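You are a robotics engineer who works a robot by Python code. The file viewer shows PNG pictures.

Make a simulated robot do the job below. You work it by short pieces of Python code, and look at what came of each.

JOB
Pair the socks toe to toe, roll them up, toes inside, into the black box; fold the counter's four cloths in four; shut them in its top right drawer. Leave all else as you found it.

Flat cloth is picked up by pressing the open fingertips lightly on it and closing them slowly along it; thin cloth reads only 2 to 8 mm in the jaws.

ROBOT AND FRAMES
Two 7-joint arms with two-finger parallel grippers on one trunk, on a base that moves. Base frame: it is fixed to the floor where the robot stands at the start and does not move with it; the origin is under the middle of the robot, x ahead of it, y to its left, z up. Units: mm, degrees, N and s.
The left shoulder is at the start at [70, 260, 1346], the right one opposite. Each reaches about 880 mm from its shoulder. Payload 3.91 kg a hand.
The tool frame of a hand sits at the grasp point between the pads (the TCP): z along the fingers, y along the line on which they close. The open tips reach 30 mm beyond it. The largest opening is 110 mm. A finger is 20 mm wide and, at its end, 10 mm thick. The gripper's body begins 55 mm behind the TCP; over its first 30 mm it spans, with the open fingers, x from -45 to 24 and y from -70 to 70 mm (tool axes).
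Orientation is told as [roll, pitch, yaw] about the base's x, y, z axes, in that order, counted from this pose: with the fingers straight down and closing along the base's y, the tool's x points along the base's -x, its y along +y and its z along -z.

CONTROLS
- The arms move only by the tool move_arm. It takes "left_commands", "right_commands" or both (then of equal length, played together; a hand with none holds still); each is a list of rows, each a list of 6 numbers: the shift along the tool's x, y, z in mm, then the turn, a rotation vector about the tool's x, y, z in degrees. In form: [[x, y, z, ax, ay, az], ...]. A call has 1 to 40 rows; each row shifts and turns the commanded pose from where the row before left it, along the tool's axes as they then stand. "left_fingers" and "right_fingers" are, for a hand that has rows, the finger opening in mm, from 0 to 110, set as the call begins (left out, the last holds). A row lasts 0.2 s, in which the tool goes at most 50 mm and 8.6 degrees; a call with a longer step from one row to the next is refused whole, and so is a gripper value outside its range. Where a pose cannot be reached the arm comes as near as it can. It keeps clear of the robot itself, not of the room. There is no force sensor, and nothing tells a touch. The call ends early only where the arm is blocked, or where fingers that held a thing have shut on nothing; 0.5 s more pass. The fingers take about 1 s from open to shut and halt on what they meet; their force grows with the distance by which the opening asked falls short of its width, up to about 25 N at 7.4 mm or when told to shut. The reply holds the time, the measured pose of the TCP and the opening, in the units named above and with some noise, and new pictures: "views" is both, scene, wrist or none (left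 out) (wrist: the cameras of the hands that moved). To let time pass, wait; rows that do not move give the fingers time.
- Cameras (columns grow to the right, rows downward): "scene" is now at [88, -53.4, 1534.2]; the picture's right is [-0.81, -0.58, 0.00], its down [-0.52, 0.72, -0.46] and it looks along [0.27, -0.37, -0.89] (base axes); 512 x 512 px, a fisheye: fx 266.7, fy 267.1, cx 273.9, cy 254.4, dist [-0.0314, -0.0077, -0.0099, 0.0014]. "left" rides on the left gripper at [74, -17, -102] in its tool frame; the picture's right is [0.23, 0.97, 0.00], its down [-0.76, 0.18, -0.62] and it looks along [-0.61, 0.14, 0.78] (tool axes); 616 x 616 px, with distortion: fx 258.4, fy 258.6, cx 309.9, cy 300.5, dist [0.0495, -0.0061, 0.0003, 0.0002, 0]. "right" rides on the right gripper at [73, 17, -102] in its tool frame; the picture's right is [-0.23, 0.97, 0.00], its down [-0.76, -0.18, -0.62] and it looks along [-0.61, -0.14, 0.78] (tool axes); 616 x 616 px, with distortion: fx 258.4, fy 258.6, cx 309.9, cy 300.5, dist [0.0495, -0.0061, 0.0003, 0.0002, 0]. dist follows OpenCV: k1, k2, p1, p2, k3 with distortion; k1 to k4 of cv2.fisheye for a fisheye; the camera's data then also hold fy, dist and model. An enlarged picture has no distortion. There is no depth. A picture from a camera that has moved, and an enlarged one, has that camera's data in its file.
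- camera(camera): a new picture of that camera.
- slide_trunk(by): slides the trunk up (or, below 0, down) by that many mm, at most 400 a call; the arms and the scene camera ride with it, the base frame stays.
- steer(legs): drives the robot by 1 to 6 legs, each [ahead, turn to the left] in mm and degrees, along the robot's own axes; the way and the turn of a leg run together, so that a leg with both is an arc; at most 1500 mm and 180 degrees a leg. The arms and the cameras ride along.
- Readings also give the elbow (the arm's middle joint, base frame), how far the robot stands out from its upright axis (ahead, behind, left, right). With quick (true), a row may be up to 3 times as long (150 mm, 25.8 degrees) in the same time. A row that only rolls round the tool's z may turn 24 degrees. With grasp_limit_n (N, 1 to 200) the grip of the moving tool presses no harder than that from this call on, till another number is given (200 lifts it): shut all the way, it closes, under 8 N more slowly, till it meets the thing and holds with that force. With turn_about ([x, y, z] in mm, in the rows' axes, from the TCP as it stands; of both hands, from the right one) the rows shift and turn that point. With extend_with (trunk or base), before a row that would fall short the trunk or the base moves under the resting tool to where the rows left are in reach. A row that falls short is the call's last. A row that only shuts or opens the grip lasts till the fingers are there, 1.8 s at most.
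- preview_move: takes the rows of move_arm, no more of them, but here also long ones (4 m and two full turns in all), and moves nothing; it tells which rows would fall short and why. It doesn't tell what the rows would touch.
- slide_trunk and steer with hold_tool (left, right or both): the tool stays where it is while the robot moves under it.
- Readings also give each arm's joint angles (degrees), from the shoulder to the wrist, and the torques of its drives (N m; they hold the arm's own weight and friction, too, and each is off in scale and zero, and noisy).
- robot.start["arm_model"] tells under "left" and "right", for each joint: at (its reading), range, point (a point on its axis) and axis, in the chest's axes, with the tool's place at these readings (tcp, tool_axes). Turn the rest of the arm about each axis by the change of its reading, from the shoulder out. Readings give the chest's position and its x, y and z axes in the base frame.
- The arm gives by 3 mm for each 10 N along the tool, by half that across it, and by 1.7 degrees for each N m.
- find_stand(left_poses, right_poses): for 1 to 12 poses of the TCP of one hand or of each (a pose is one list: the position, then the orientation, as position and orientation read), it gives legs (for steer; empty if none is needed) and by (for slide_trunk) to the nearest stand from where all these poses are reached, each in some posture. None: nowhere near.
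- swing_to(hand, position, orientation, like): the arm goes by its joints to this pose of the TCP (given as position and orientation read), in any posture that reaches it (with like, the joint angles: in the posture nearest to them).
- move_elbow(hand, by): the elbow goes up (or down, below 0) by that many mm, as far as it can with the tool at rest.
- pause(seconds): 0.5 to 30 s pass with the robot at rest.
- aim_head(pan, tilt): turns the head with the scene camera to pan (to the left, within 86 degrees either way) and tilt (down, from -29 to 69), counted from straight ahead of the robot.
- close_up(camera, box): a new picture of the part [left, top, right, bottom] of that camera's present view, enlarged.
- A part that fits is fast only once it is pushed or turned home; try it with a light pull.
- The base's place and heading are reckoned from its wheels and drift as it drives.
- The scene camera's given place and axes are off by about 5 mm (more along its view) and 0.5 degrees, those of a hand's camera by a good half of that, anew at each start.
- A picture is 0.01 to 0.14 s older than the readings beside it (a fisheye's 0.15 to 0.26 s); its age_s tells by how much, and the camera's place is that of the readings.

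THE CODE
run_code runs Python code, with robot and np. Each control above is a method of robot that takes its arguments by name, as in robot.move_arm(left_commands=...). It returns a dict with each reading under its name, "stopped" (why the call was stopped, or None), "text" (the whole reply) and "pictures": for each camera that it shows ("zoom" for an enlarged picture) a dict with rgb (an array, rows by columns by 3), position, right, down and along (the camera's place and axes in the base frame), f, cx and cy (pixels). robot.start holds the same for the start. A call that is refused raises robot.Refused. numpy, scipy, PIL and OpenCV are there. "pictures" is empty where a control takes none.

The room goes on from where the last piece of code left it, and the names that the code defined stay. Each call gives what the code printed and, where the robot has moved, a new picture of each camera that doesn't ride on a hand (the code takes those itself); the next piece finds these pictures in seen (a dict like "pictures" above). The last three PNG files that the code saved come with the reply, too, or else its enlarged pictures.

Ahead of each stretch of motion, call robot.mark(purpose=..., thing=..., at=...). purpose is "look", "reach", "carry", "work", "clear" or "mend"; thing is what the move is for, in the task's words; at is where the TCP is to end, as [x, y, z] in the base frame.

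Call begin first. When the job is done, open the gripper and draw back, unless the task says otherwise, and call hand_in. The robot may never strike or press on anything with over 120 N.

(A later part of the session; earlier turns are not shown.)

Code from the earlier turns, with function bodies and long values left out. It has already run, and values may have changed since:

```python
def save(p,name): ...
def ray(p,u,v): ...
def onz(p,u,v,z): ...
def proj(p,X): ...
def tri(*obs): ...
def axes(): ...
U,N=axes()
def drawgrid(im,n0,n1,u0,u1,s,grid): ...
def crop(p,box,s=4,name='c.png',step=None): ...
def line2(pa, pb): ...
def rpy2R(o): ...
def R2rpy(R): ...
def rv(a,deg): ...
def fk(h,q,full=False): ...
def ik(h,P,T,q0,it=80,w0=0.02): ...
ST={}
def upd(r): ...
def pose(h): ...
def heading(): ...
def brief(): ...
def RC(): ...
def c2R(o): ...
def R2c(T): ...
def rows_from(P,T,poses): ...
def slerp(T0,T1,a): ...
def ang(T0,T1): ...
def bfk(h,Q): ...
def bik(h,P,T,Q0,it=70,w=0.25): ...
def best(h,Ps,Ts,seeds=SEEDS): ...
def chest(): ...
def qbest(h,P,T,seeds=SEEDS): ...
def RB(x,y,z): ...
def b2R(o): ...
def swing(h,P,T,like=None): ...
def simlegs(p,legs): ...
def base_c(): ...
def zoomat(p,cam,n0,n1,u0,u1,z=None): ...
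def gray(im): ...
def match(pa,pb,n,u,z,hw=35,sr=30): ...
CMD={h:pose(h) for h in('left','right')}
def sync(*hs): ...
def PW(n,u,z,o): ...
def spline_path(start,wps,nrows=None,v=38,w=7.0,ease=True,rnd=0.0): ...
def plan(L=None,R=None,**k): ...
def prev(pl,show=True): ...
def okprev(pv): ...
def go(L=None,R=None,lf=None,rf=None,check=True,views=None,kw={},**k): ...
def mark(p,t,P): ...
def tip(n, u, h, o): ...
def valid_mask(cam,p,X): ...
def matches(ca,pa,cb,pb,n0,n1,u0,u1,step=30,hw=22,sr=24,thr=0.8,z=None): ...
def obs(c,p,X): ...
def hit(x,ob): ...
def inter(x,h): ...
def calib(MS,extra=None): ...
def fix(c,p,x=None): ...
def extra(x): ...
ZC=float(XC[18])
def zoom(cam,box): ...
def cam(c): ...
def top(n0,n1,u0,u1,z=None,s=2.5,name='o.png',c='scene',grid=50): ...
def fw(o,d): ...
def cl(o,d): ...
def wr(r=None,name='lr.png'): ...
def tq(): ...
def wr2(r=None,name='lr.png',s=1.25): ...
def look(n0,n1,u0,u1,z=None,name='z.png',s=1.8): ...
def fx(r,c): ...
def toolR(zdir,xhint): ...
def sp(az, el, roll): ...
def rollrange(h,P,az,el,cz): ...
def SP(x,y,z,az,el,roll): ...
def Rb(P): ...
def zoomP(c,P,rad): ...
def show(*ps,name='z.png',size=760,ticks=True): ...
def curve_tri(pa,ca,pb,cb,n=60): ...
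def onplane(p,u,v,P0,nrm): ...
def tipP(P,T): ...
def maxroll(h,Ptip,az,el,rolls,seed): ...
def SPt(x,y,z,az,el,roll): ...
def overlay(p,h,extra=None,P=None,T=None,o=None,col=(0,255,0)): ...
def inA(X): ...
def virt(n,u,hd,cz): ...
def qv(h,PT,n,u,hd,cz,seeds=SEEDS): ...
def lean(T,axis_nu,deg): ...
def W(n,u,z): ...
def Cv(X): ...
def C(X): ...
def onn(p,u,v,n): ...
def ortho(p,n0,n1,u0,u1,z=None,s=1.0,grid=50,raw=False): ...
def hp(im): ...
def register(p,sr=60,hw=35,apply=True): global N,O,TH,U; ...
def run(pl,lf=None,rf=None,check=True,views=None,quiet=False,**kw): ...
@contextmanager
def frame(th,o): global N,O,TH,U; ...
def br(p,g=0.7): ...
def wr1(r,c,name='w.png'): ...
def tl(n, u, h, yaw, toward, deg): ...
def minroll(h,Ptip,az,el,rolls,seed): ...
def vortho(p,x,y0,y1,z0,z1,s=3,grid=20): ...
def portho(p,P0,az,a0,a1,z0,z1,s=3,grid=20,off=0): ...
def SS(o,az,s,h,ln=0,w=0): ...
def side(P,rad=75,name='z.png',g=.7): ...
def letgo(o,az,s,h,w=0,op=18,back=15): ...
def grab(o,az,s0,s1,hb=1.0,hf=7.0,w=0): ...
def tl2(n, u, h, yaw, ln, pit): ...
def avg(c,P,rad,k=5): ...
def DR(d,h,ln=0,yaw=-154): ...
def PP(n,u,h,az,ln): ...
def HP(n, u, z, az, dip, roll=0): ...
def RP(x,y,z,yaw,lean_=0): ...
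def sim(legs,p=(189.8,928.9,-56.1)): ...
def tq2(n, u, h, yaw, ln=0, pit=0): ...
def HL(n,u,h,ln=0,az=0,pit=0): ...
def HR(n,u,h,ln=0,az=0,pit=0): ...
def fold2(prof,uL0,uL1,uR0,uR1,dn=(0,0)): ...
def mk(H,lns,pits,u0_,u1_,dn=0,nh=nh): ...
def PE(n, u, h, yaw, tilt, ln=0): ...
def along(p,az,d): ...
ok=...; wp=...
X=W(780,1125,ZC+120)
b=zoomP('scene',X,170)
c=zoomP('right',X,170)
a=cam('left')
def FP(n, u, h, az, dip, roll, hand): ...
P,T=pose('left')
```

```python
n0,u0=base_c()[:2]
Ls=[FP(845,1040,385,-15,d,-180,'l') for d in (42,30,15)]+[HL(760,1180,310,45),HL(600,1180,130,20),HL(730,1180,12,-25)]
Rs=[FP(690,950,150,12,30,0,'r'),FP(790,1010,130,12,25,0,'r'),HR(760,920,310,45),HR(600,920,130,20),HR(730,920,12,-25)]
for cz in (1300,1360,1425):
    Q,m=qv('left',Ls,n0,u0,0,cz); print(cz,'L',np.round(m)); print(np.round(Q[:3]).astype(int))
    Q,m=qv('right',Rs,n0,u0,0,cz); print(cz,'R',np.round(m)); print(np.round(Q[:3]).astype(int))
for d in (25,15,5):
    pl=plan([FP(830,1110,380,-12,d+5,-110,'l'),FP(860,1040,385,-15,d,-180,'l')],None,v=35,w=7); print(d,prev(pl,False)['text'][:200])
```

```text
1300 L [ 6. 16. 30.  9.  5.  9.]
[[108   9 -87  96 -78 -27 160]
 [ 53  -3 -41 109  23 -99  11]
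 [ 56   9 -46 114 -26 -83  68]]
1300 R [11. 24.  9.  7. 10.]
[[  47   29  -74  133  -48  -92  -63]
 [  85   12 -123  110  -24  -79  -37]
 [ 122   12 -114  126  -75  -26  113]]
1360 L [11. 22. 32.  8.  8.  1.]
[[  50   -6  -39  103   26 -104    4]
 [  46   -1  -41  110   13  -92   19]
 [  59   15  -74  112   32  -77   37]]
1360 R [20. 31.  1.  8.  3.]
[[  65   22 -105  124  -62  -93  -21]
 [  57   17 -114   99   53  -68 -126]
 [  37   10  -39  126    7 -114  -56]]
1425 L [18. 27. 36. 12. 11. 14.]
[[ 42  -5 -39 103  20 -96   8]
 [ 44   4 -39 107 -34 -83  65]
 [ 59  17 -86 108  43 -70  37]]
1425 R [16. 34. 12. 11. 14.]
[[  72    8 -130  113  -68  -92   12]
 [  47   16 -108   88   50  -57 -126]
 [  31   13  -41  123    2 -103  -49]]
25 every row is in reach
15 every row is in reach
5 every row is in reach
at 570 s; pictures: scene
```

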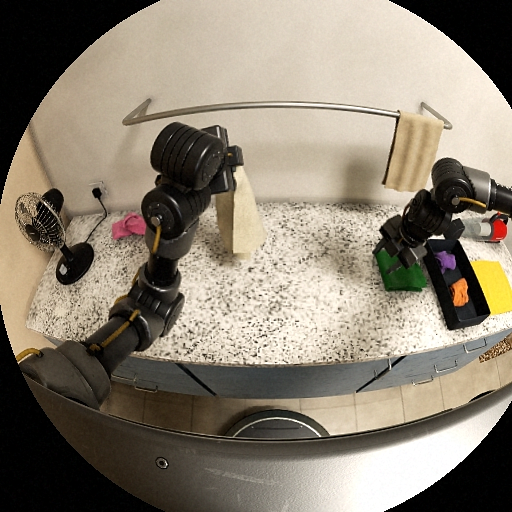

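```python
mark('reach','cream cloth',FP(790,1010,130,12,25,0,'r'))
r=upd(robot.slide_trunk(by=122,hold_tool='left')); sync(); brief()
ok=None
for d in (40,32,25):
  for Rp in (FP(690,940,165,15,32,0,'r'),FP(700,940,165,20,42,0,'r')):
    pl=plan([FP(820,1100,382,-12,(d+35)/2,-125,'l'),FP(845,1040,388,-15,d,-180,'l')],[Rp],v=35,w=7); pv=prev(pl,False); print(d,len(pl['left']),pv['text'][:200])
    if okprev(pv): ok=pl; break
  if ok: break
if ok:
    r=run(ok,rf=60)
    X=W(810,1030,ZC+150); b=zoomP('scene',X,200); c=cam('right'); a=cam('left'); show(br(b,1.1),br(c,1.0),br(a,.9),size=660)
```

```text
t 572.7 stop None base [ 194.2 1039.7] -0.1 chest z 1422.0 out [620.0, 280.0, 380.0, 580.0]
left nuz [ 776.8 1132.5 1232.4] rpy [ 54.8  -9.9 -90. ] open 10.4 q [ 35.5  10.5 -38.3 121.8  -1.7 -96.5 -40.8] elb [ 504.4 1349.5 1130. ]
right nuz [ 714.6  765.9 1140.4] rpy [-14.8  -0.1 120. ] open 50.0 q [  98.    45.1 -107.6  113.1  -64.8   -8.2   35.9] elb [ 546.5  531.7 1453. ]
40 15 every row is in reach
  left tips [ 845.  1040.5  388.9] err [-0.   0.5  0.8] 0.3 open 10.4 q [ 43  -3 -41 105  22 -95   8]
  right tips [689.8 940.6 166.4] err [-0.3  0.5  1.3] 0.4 open 60.0 q [  80    4 -138  118  -67  -88   19]
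at 578 s; pictures: scene, z.png
```

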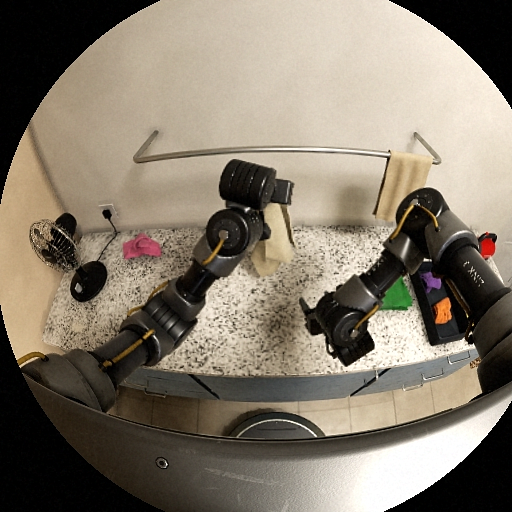

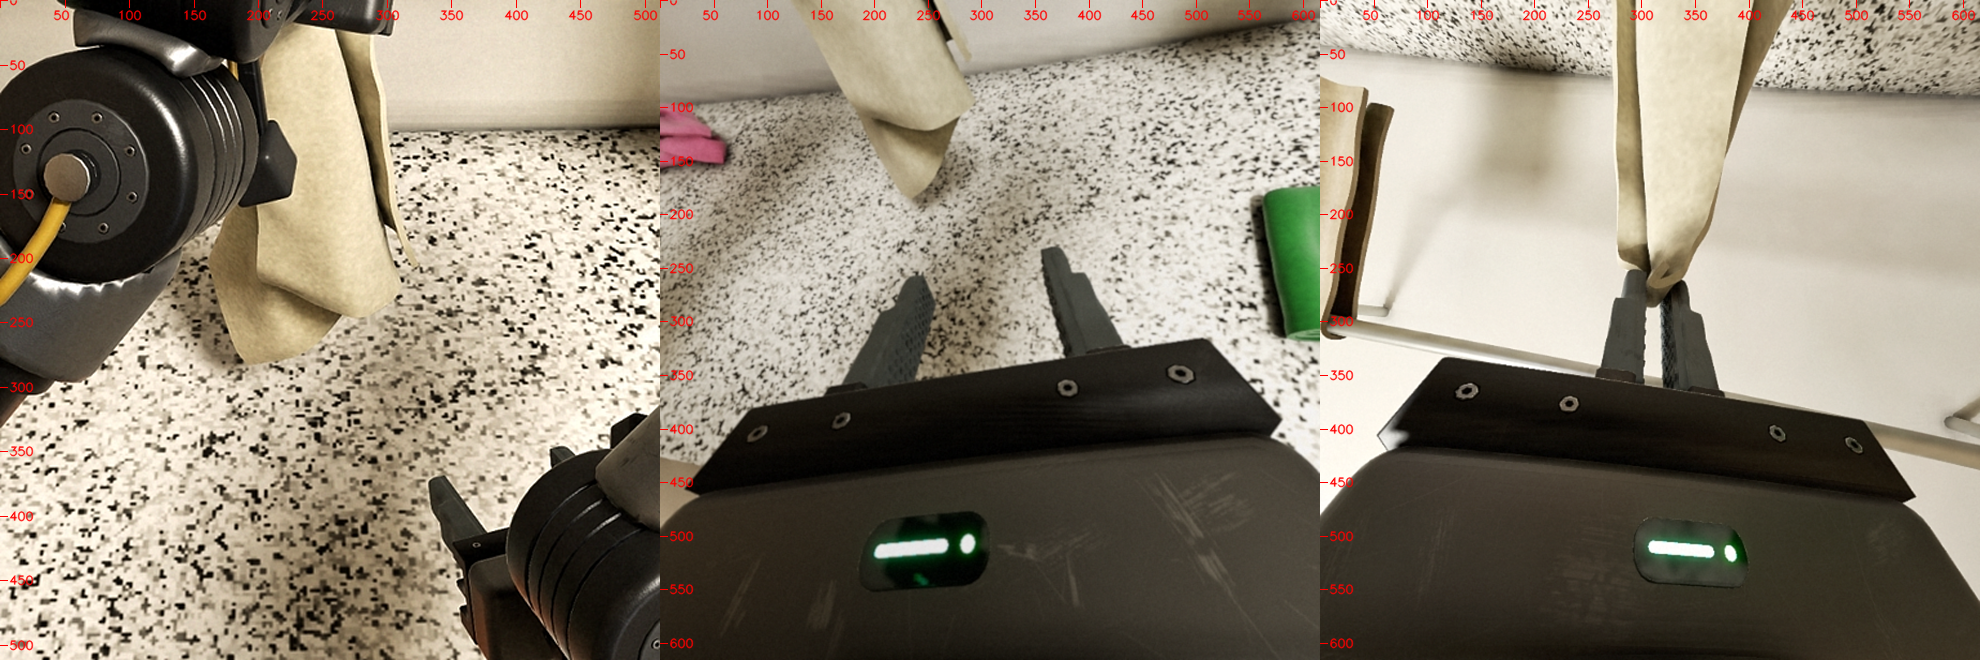

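```python
Bx=tri((b,325,207),(c,290,57)); print(C(Bx[0])-[0,0,ZC],Bx[1])
b=avg('scene',Bx[0]+[0,0,25],85,3); c=fix('right',robot.close_up(camera='right',box=[205,0,345,140])['pictures']['zoom']); show(br(b,1.1),br(c,1.0),size=850)
```

```text
[841.3 972.2 174.6] [3.4, 3.4]
at 581 s; pictures: z.png
```

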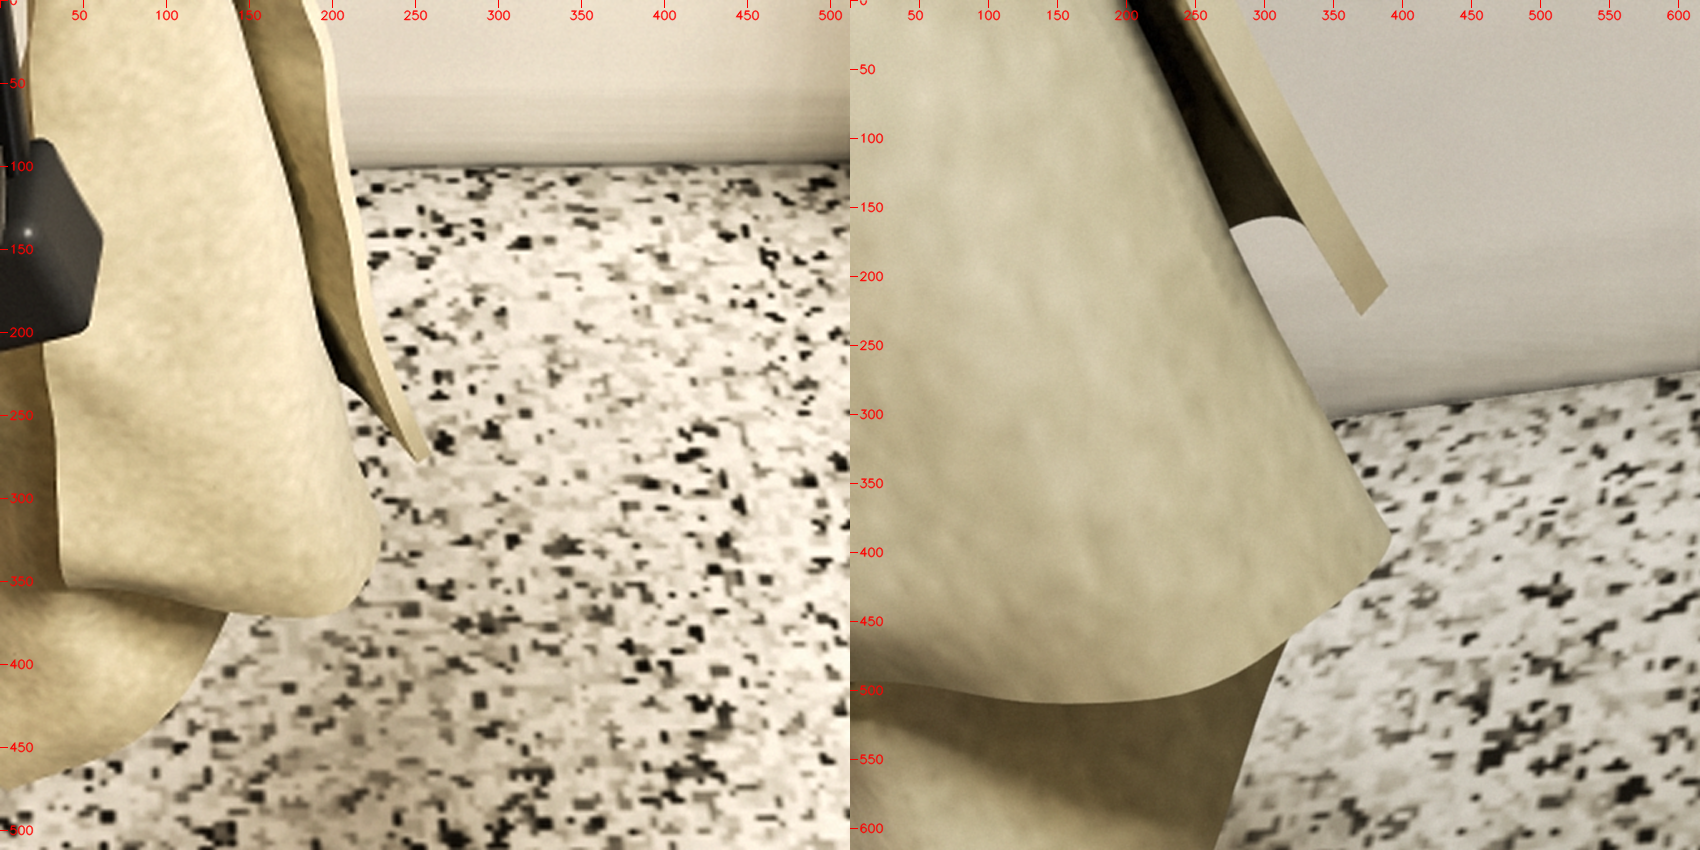

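```python
Bx=tri((b,256,276),(c,380,218)); Bp=Bx[0]; print('B',C(Bp)-[0,0,ZC],Bx[1])
# a second edge point: on the scene ray, in the plane of the right camera's edge line
d1=ray(c,380,218); d2=ray(c,262,5); 
d1=d1[1] if isinstance(d1,tuple) else d1; d2=d2[1] if isinstance(d2,tuple) else d2
nrm=np.cross(d1,d2); nrm/=np.linalg.norm(nrm)
for px in ((232,220),(214,130),(201,60)):
    d=ray(b,*px); d=d[1] if isinstance(d,tuple) else d; t=((c['position']-b['position'])@nrm)/(d@nrm); print(C(b['position']+t*d)-[0,0,ZC])
print('plane normal',Cv(nrm),'ray',Cv(d1))
```

```text
B [853.6 970.5 174.9] [0.7, 0.7]
[840.5 983.8 225. ]
[799.6 997.9 316. ]
[ 773.2 1006.4  373.2]
plane normal [ 0.4 -0.8  0.3] ray [ 0.9  0.3 -0.4]
at 581 s; pictures: none, as the robot has not moved
```

```python
def GP(tips,zd,nrm,hand='right'):
    zd=np.asarray(zd,float); y=nrm/np.linalg.norm(nrm); zd=zd-y*(zd@y); zd/=np.linalg.norm(zd); x=np.cross(y,zd)
    if x[2]<0: x=-x; y=-y
    return tipP(tips,np.c_[x,y,zd])
def Vc(n,u,z): return N*n+U*u+np.array([0,0,z])
ed=Vc(-.05,.27,.96); ed/=np.linalg.norm(ed); zd=Vc(np.cos(.35)*.96,np.sin(.35)*.96,-.28)
G0=GP(Bp,zd,nrm); zf=G0[1][:,2]; rt=nrm*np.sign(Cv(nrm)[1]*-1)
cross_=Bp+ed*27+rt*8
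pre=GP(cross_-zf*30,zd,nrm); print(Cv(zf),C(cross_)-[0,0,ZC])
r=go(None,[GP(cross_-zf*100+rt*5,zd,nrm),pre],rf=30,v=28,w=7)
c=zoomP('right',Bp+ed*20,55); b=zoomP('scene',Bp+ed*20,85); show(br(c,1.0),br(b,1.1),size=750)
```

```text
[ 0.9  0.3 -0.3] [855.7 971.1 203.5]
Traceback (most recent call last):
  File "code210", line 10, in <module>
    r=go(None,[GP(cross_-zf*100+rt*5,zd,nrm),pre],rf=30,v=28,w=7)
  File "code18", line 44, in go
    def go(L=None,R=None,lf=None,rf=None,check=True,views=None,kw={},**k): return run(plan(L,R,**k),lf,rf,check,views,**kw)
                                                                                  ~~~^^^^^^^^^^^^^^^^^^^^^^^^^^^^^^^^^^^^^^
  File "code63", line 45, in run
    if not okprev(pv): raise RuntimeError(pv['text'])
                       ^^^^^^^^^^^^^^^^^^^^^^^^^^^^^^
RuntimeError: right hand would fall short: row 4, 5, 6, 7, 8 (row 4: joint 3, 5 at its end (1 is at the shoulder); short by 12.0 mm and 3.0 degrees; another posture of the arm reaches the last pose; with extend_with the robot looks for a place from which the rows are in reach)
at 581 s; pictures: scene
```

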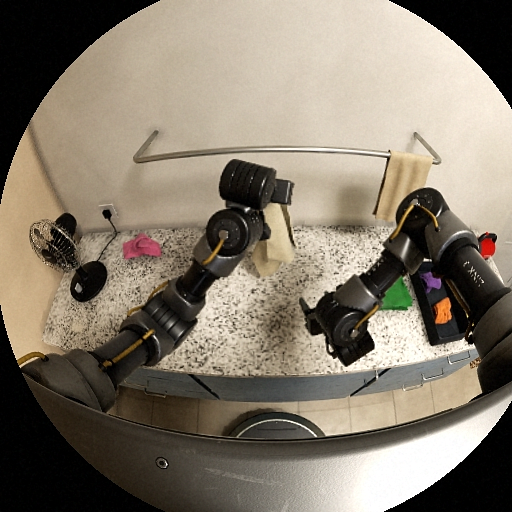

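```python
brief()
s=cam('scene'); r=cam('right'); l=cam('left')
show(s,r,name='a.png')
zs=avg('scene',W(850,1000,ZC+200),260); zr=avg('right',Bp+np.array([0,0,40]),170)
show(zs,zr,name='b.png')
print(C(Bp),Cv(nrm),Cv(ed),Cv(zf))
```

```text
t 576.2 stop None base [ 194.2 1039.7] -0.1 chest z 1422.7 out [660.0, 280.0, 320.0, 350.0]
left nuz [ 822.8 1046.5 1248.8] rpy [ -0.3 -50.2 -14.7] open 10.4 q [ 42.6  -3.3 -40.8 104.6  22.5 -94.8   8.5] elb [ 539.  1257.4 1162. ]
right nuz [ 665.2  933.9 1022.9] rpy [  -0.3   58.4 -165.1] open 60.0 q [  80.     4.4 -137.6  117.7  -67.1  -88.    18.8] elb [ 631.6  770.5 1335. ]
[ 853.6  970.5 1015.7] [ 0.4 -0.8  0.3] [-0.1  0.3  1. ] [ 0.9  0.3 -0.3]
at 581 s; pictures: a.png, b.png
```

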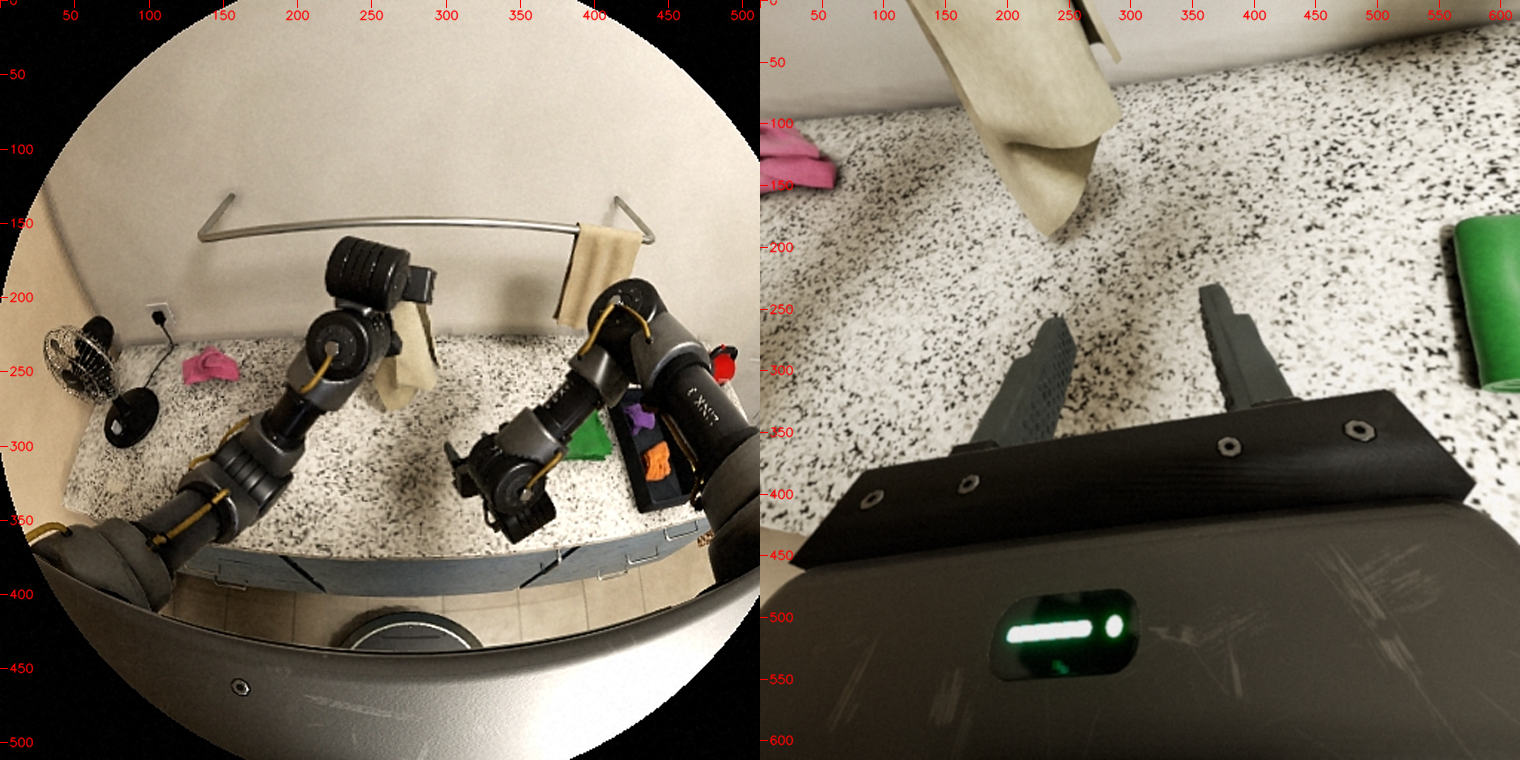

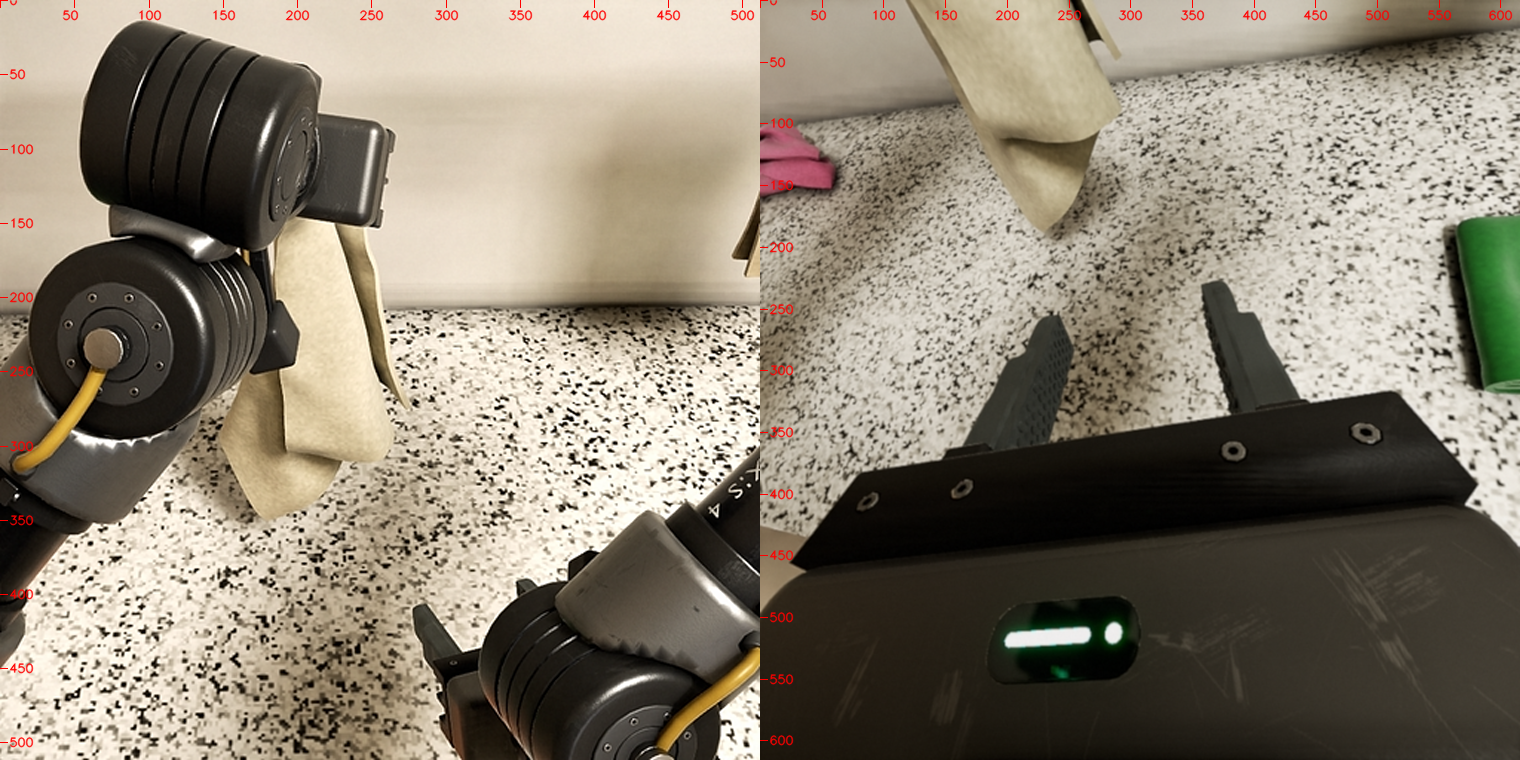

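```python
am=robot.start['arm_model']['right']
print([ (j['range']) for j in am['joints']] if 'joints' in am else am)
def tt(n,u,h,yaw,ln=0,pit=0): return tl2(n,u,h,yaw,ln,pit)
cz=ST['chest position'][2]
nC=nrm/np.linalg.norm(nrm)
for up in (1,-1):
  for dip in (0,15,30,45,60):
    e1=np.array([0,0,-1.])-nC*(-nC[2]); e1/=np.linalg.norm(e1); e0=np.cross(nC,e1); e0*=np.sign(e0@N)
    zd=e0*np.cos(np.radians(dip))+e1*np.sin(np.radians(dip))
    P,T=GP(cross_+zd*26,zd,nC)
    if up<0: T=T@np.diag([-1,-1,1.])
    Q,mg=qv('right',[(P,T)],194,1040,0,cz); print(up,dip,Cv(zd),Q[0].round(),mg.round())
for yaw in (90,-90):
  for (n,h,ln) in [(750,280,0),(750,280,20),(620,140,-20),(620,140,0),(620,140,20),(730,15,-45),(730,15,-30)]:
    Q,mg=qv('right',[tl2(n,920,h,yaw,ln,0)],194,1040,0,cz); print(yaw,n,h,ln,Q[0].round(),mg.round())
```

```text
{'at': [23.93, 49.58, -71.13, 117.79, -72.75, -50.35, 142.69], 'range': [[-66.0, 170.0], [-23.0, 147.0], [-147.0, 147.0], [2.0, 144.0], [-84.0, 84.0], [-115.0, 115.0], [-172.0, 172.0]], 'point': [[69.9, -187.5, 0.1], [69.9, -259.9, 0.1], [99.7, -346.3, -67.1], [187.6, -529.0, -240.4], [295.6, -332.7, -308.4], [248.1, -296.5, -357.9], [248.1, -296.6, -412.9]], 'axis': [[0.0, -1.0, 0.0002], [-0.914, -0.0001, -0.4057], [0.2631, -0.7615, -0.5924], [0.7649, -0.2096, 0.6091], [0.5069, -0.3876, -0.77], [0.6065, 0.7951, -0.001], [-0.0006, -0.0008, -1.0]], 'slides': [False, False, False, False, False, False, False], 'tcp': [248.0, -296.7, -547.9], 'tool_axes': [[-1.0, 0.0004, 0.0006], [0.0004, 1.0, -0.0008], [-0.0006, -0.0008, -1.0]]}
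1 0 [0.9 0.5 0. ] [  50.   21. -105.   73.   50.  -18. -137.] [34.]
1 15 [ 0.9  0.4 -0.2] [  57.   23. -107.   84.   37.  -38. -132.] [40.]
1 30 [ 0.8  0.2 -0.5] [  63.   23. -102.   89.    9.  -51. -116.] [45.]
1 45 [ 0.7  0.1 -0.7] [ 64.  19. -87.  86. -32. -56. -95.] [42.]
1 60 [ 0.6 -0.  -0.8] [ 65.  10. -75.  73. -64. -55. -81.] [20.]
-1 0 [0.9 0.5 0. ] [ 31.  19. -65.  77.  27.  -5.  19.] [42.]
-1 15 [ 0.9  0.4 -0.2] [ 33.  20. -65.  86.  20. -28.  20.] [43.]
-1 30 [ 0.8  0.2 -0.5] [ 40.  20. -66.  89.   9. -49.  29.] [43.]
-1 45 [ 0.7  0.1 -0.7] [ 49.  18. -66.  87. -25. -62.  59.] [41.]
-1 60 [ 0.6 -0.  -0.8] [ 46.   6. -43.  76. -51. -76.  60.] [29.]
90 750 280 0 [ 100.   13. -110.   88.  -73.   11.   74.] [11.]
90 750 280 20 [  99.   17. -109.  107.  -72.  -16.   89.] [12.]
90 620 140 -20 [  82.   13. -111.   88.  -72.   12.   75.] [12.]
90 620 140 0 [  81.   17. -109.  108.  -72.  -15.   90.] [12.]
90 620 140 20 [   9.   12.  -41.  122.    7. -106.  -54.] [9.]
90 730 15 -45 [  47.  -11.    0.   22.   -0. -108.  -79.] [-1.]
90 730 15 -30 [ 48. -11.  -2.  18.   0. -96. -79.] [-1.]
-90 750 280 0 [  40.   -5.  -21.   96.   13. -115.  100.] [-1.]
-90 750 280 20 [  34.    4.  -34.  111.   21. -115.  105.] [-1.]
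-90 620 140 -20 [  82.   13. -112.   89.  -71.   13. -105.] [13.]
-90 620 140 0 [  81.   17. -110.  108.  -71.  -15.  -90.] [13.]
-90 620 140 20 [  17.   19.  -57.  122.   29. -106.  120.] [9.]
-90 730 15 -45 [ 55. -11.   2.   3.   0. -98. 101.] [-1.]
-90 730 15 -30 [ 49. -11.  -2.  17.   0. -95. 101.] [-1.]
at 581 s; pictures: none, as the robot has not moved
```

```python
l=cam('left'); P,T=pose('left'); zl=avg('left',P+30*T[:,2],110)
show(l,zl,name='a.png')
zr=zoom('right',[180,0,330,150]); zs=avg('scene',Bp+np.array([0,0,40]),90)
show(zs,zr,name='b.png')
```

```text
at 581 s; pictures: a.png, b.png
```

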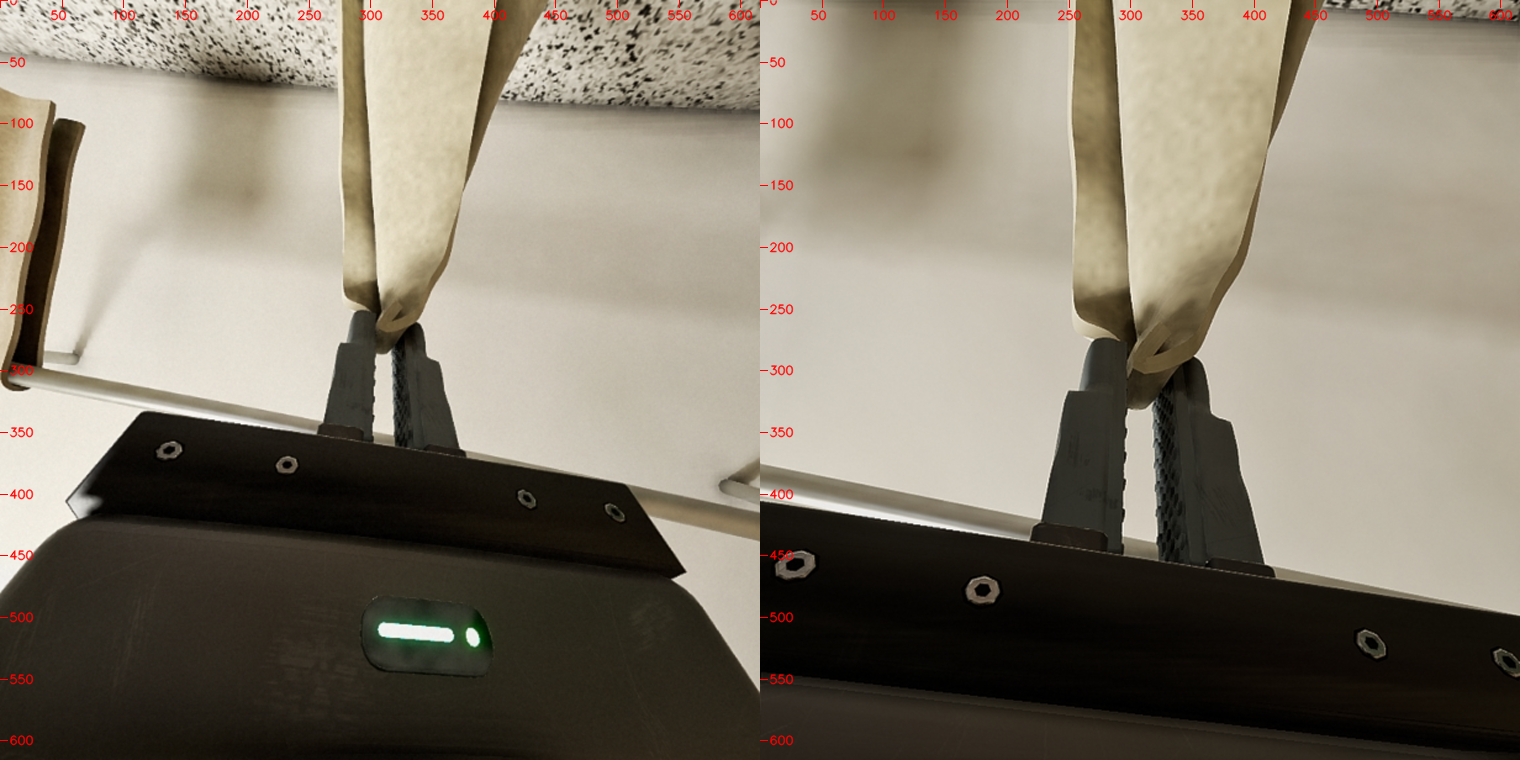

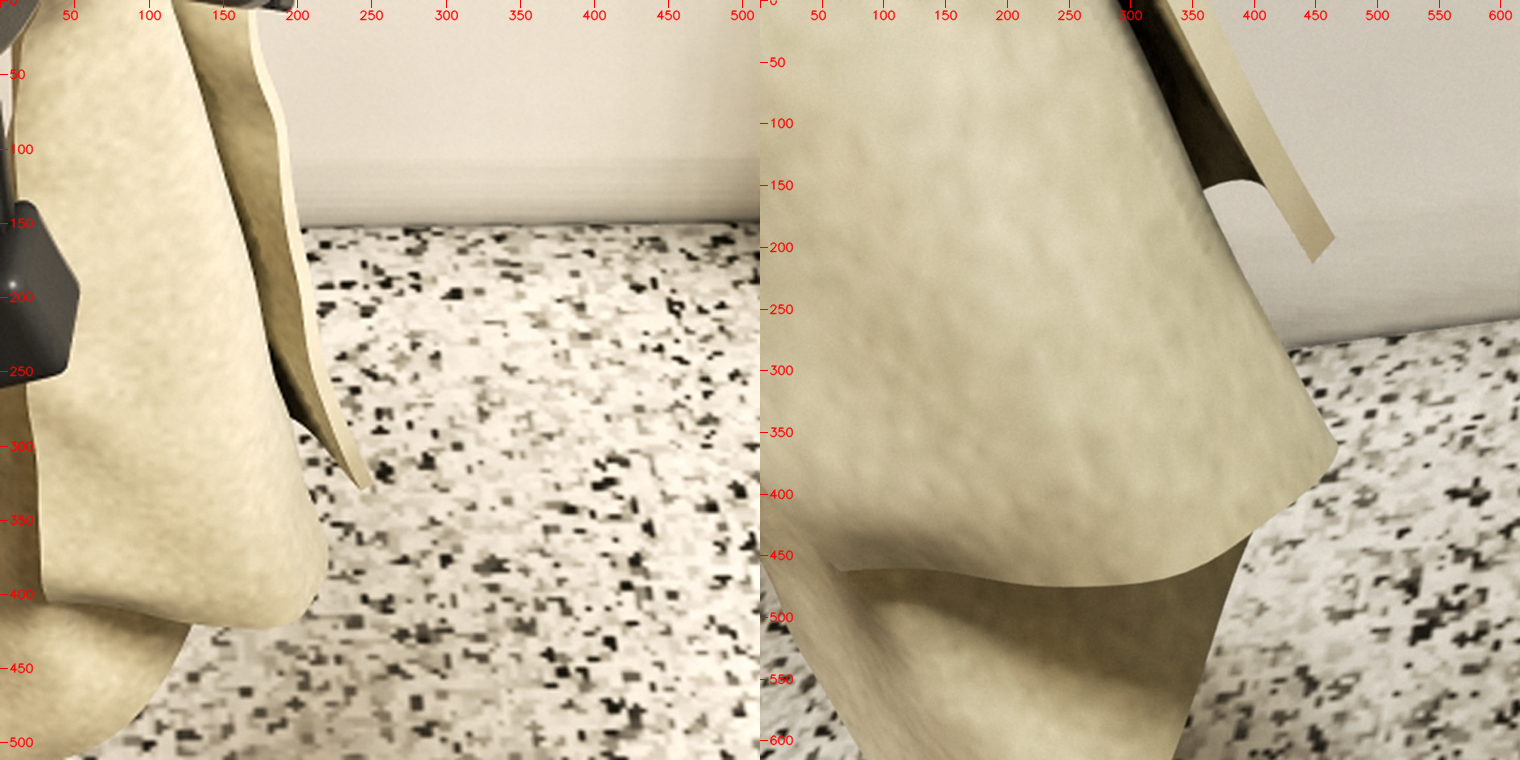

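```python
nC=nrm/np.linalg.norm(nrm)
e1=np.array([0,0,-1.])+nC*nC[2]; e1/=np.linalg.norm(e1); e0=np.cross(nC,e1); e0*=np.sign(e0@N)
def GD(tips,dip):
    zd=e0*np.cos(np.radians(dip))+e1*np.sin(np.radians(dip)); P,T=GP(tips,zd,nC); return (P,T@np.diag([-1,-1,1.]))
dip=10; zd=e0*np.cos(np.radians(dip))+e1*np.sin(np.radians(dip))
edn=ed/np.linalg.norm(ed); crs=Bp+edn*24
pre=GD(crs+nC*8-zd*60,dip)
q0=np.array(ST['right_joint angles']); q1,mg=qbest('right',*pre); print(q1.round(),mg)
c,A=chest()
def jpath(h,q0,q1,n):
    c,A=chest(); k=np.linspace(0,1,n+1)[1:]; k=k-0.25*np.sin(2*np.pi*k)/(2*np.pi)
    p,t,pts,_=bfk(h,np.array([q0+(q1-q0)*a for a in np.r_[0,k]])); Ps=[c+A@x for x in p]; Ts=[A@x for x in t]
    return Ps,Ts,np.r_[0,k]
Ps,Ts,k=jpath('right',q0,q1,14)
for P,T in zip(Ps,Ts): print(C(P+30*T[:,2])-[0,0,ZC],Cv(T[:,2]),Cv(T[:,0]),'cam h',(P+100*T[:,0]-102*T[:,2])[2].round()-ZC)
pl=plan(R=pre,w=9); pv=prev(pl)
```

```text
[ 23.  28. -63. 101.  27. -25.  12.] 42.7511100881661
[689.5 940.7 166.4] [ 0.8  0.2 -0.5] [0.5 0.1 0.9] cam h 320.2683243578234
[671.8 953.9 145.1] [ 0.8  0.2 -0.6] [ 0.6 -0.   0.8] cam h 302.2683243578234
[652.7 971.1 125.8] [ 0.7  0.2 -0.7] [ 0.7 -0.2  0.7] cam h 283.2683243578234
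[632.6 993.3 109.3] [ 0.7  0.2 -0.7] [ 0.7 -0.3  0.6] cam h 263.2683243578234
[ 613.5 1021.    97.7] [ 0.6  0.3 -0.8] [ 0.8 -0.5  0.4] cam h 241.26832435782342
[ 599.3 1053.1   93.6] [ 0.5  0.3 -0.8] [ 0.7 -0.6  0.2] cam h 220.26832435782342
[ 594.7 1085.6   98.6] [ 0.4  0.4 -0.8] [ 0.7 -0.8 -0. ] cam h 201.26832435782342
[ 603.8 1112.1  112.1] [ 0.4  0.5 -0.7] [ 0.5 -0.8 -0.3] cam h 185.26832435782342
[ 626.9 1126.3  130.8] [ 0.4  0.6 -0.7] [ 0.4 -0.8 -0.5] cam h 173.26832435782342
[ 659.9 1124.1  150.8] [ 0.5  0.6 -0.6] [ 0.2 -0.7 -0.6] cam h 164.26832435782342
[ 696.7 1105.8  168.6] [ 0.6  0.7 -0.5] [ 0.1 -0.7 -0.7] cam h 157.26832435782342
[ 731.4 1075.1  183. ] [ 0.7  0.6 -0.4] [ 0.1 -0.6 -0.8] cam h 151.26832435782342
[ 760.8 1036.5  194.1] [ 0.8  0.6 -0.3] [ 0.  -0.5 -0.9] cam h 146.26832435782342
[784.1 993.3 202.9] [ 0.8  0.5 -0.2] [-0.  -0.4 -0.9] cam h 142.26832435782342
[801.7 946.4 210.4] [ 0.9  0.4 -0.2] [-0.  -0.4 -0.9] cam h 139.26832435782342
21 rows: right hand would fall short: row 3, 4, 5, 6, 7, 8, 9, 10, 11, 12, 13, 14, 15, 16, 17, 18, 19, 20, 21 (row 3: joint 3, 5 at its end (1 is at the shoulder); short by 6.0 mm and 6.0 degrees; another posture of the arm reaches the last pose; with extend_with the robot looks for a place from which the rows are in reach)
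at 581 s; pictures: scene
```

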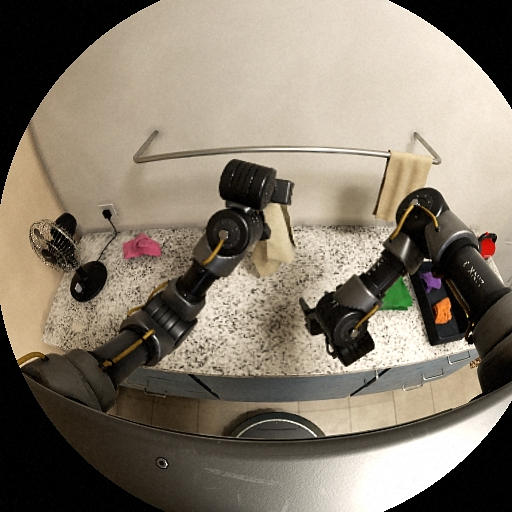

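```python
def jturn(h,target,q1=None,n=16,bow=np.zeros(3),q0=None):
    q0=np.array(ST[h+'_joint angles']) if q0 is None else q0
    if q1 is None: q1,_=qbest(h,*target)
    Ps,Ts,k=jpath(h,q0,q1,n); P0,T0=CMD[h]; out=[]
    E0=T0@Ts[0].T; E1=target[1]@Ts[-1].T
    t0=P0+30*T0[:,2]; t1=target[0]+30*target[1][:,2]
    for a,T in zip(k[1:],Ts[1:]):
        TT=slerp(E0,E1,a)@T; out.append(tipP(t0*(1-a)+t1*a+bow*np.sin(np.pi*a),TT))
    return out
for n_,bow in [(26,Vc(-30,0,0)),(26,Vc(-40,40,-20)),(26,Vc(-70,80,-40))]:
    pth=jturn('right',pre,q1,n_,bow)
    print(max(ang(a[1],b[1]) for a,b in zip(pth,pth[1:])))
    pv=prev({'right':pth})
```

```text
8.494767606285835
26 rows: every row is in reach
8.494767606285835
26 rows: every row is in reach
8.494767606285835
26 rows: every row is in reach
at 581 s; pictures: scene
```

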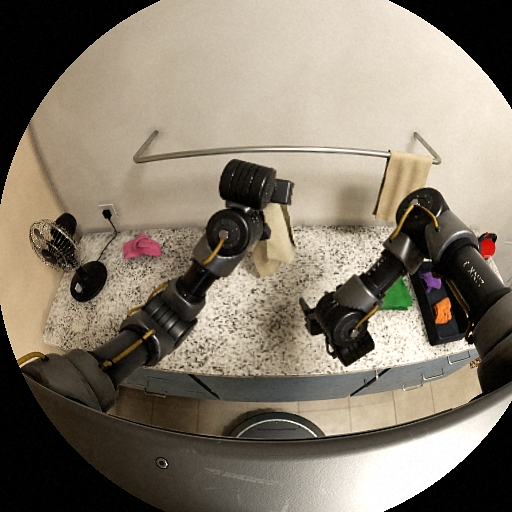

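```python
pth=jturn('right',pre,q1,27,Vc(-20,0,0))
mark('reach','cream cloth, second corner',GD(crs+nC*8+zd*26,dip))
run({'right':pth},rf=30)
r=cam('right'); zr=avg('right',crs,70); zs=avg('scene',crs,110)
show(r,zr,name='a.png'); show(zs,name='b.png'); brief()
```

```text
right tips [801.4 946.4 212.3] err [-0.3 -0.1  1.9] 0.3 open 30.4 q [ 45  32 -99 100  48 -31  27]
t 586.4 stop None base [ 194.2 1039.7] -0.1 chest z 1422.5 out [660.0, 280.0, 320.0, 510.0]
left nuz [ 822.5 1046.2 1249.1] rpy [ -0.2 -50.2 -14.9] open 10.4 q [ 42.9  -3.1 -41.5 104.5  24.1 -94.8   7.5] elb [ 539.7 1258.1 1163. ]
right nuz [ 774.3  934.4 1058. ] rpy [-62.9 -68.9  88.5] open 30.4 q [ 44.7  32.2 -99.1  99.9  48.  -31.4  26.6] elb [ 494.3  603.3 1180. ]
at 586 s; pictures: scene, a.png, b.png
```

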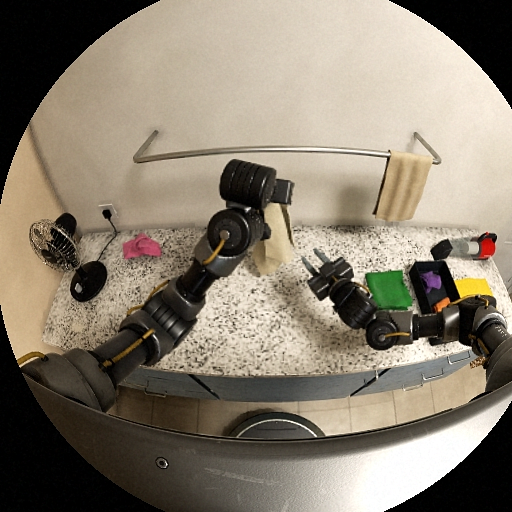

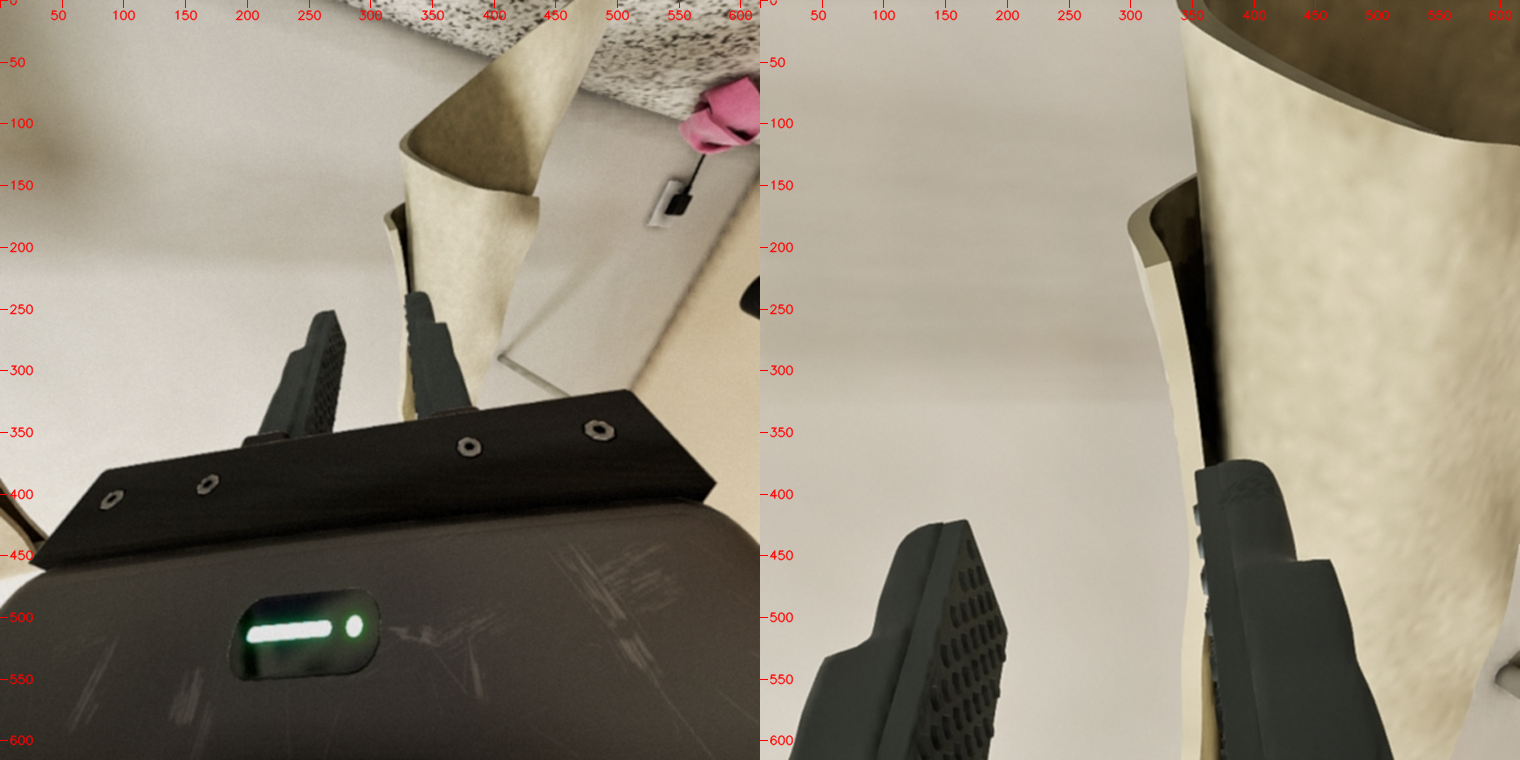

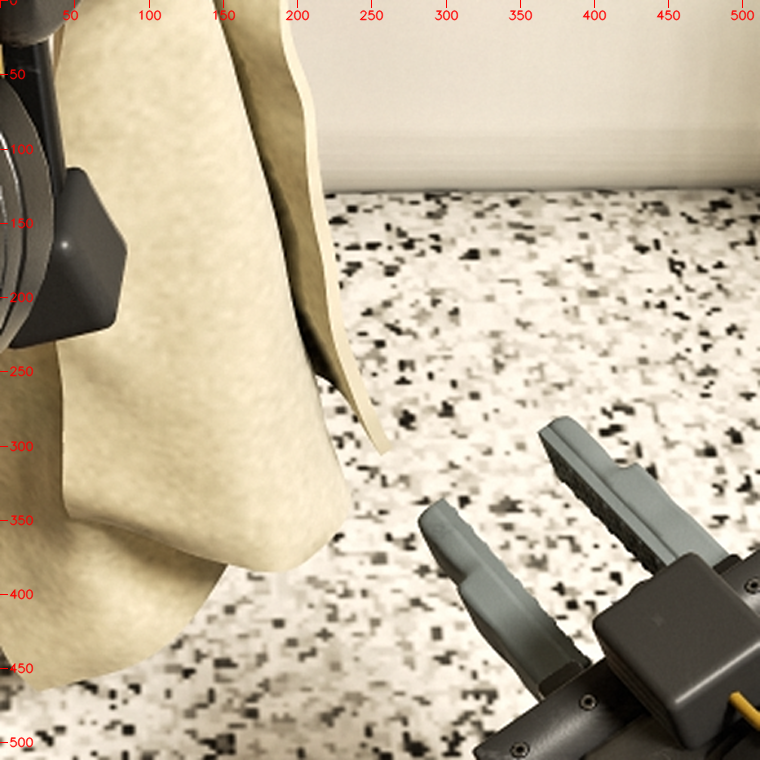

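```python
P,T=pose('right')
X,e=tri((zr,321,215),(zs,258,304)); print(C(X)-[0,0,ZC],e,'tool',(T.T@(X-P)).round(1))
def ontz(p,x,y,z):
    o,d=ray(p,x,y); o=T.T@(o-P); d=T.T@d; return (o+d*(z-o[2])/d[2]).round(1)
zB=(T.T@(X-P))[2]
for nm,x,y in [('flap L',311,215),('flap R',333,212),('flapL',327,290),('flapR',346,290),('flapL',340,360),('flapR',357,360),('fold',362,215),('fold',368,290),('fold',376,360),('finger',353,385)]:
    print(nm,ontz(zr,x,y,zB),ontz(zr,x,y,zB-25),ontz(zr,x,y,30))
X2,e=tri((r,325,118),(zs,232,352)); print('fold bottom',C(X2)-[0,0,ZC],e,(T.T@(X2-P)).round(1))
```

```text
[844.8 973.7 177.8] [0.1, 0.1] tool [22.  15.2 85.8]
flap L [22.5 13.  85.8] [29.1 14.1 60.8] [37.4 15.5 30. ]
flap R [22.  17.7 85.8] [28.8 18.1 60.8] [37.1 18.7 30. ]
flapL [ 6.2 13.1 85.8] [15.  14.2 60.8] [25.9 15.5 30. ]
flapR [ 5.2 17.2 85.8] [14.2 17.8 60.8] [25.3 18.4 30. ]
flapL [-10.6  12.8  85.8] [ 0.5 13.9 60.8] [14.1 15.3 30. ]
flapR [-11.5  16.7  85.8] [-0.3 17.3 60.8] [13.5 18.  30. ]
fold [20.1 23.5 85.8] [27.1 23.2 60.8] [35.7 22.8 30. ]
fold [ 4.1 22.  85.8] [13.3 21.9 60.8] [24.5 21.8 30. ]
fold [-12.5  21.   85.8] [-1.2 21.  60.8] [12.8 21.1 30. ]
finger [-17.6  14.6  85.8] [-5.5 15.5 60.8] [ 9.3 16.6 30. ]
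fold bottom [852.1 980.3 137.8] [3.3, 3.3] [ 56.9  30.4 101.5]
at 586 s; pictures: none, as the robot has not moved
```

```python
P0,T0=CMD['right']
def tshift(PT,x,y,z): return (PT[0]+PT[1]@np.array([x,y,z],float),PT[1])
b0=(P0,T0)
go(R=[tshift(b0,1.5,6.5,35),tshift(b0,1.5,6.5,64),tshift(b0,1.5,3,76)],v=16)
r=cam('right'); P,T=pose('right'); zr=avg('right',P+30*T[:,2],55); zs=avg('scene',crs,90)
show(zs,zr,name='a.png')
```

```text
right tips [868.5 978.7 197.3] err [-0.4 -0.   1.6] 0.3 open 30.4 q [ 48  24 -96  83  39 -28  37]
at 590 s; pictures: scene, a.png
```

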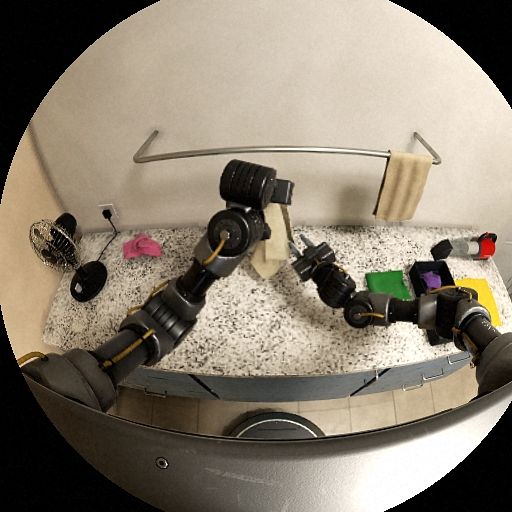

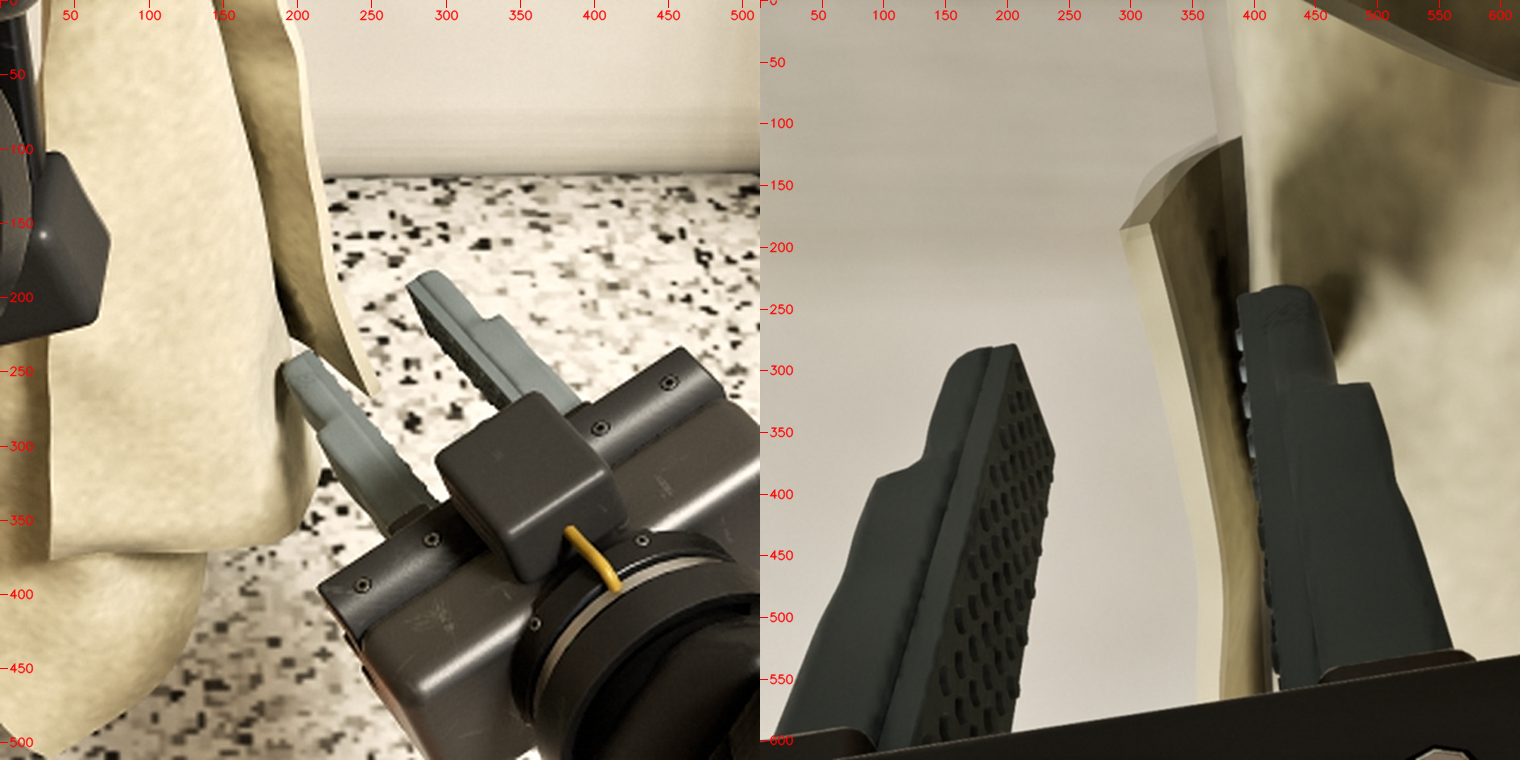

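```python
zr=avg('right',P+30*T[:,2],55,3); zs=avg('scene',crs,90,3); show(zs,zr,name='a.png')
X,e=tri((zr,305,183),(zs,252,266)); print(C(X)-[0,0,ZC],e,'tool',(T.T@(X-P)).round(1))
```

```text
[869.3 975.6 175.3] [0.5, 0.5] tool [21.6  4.  33. ]
at 590 s; pictures: a.png
```

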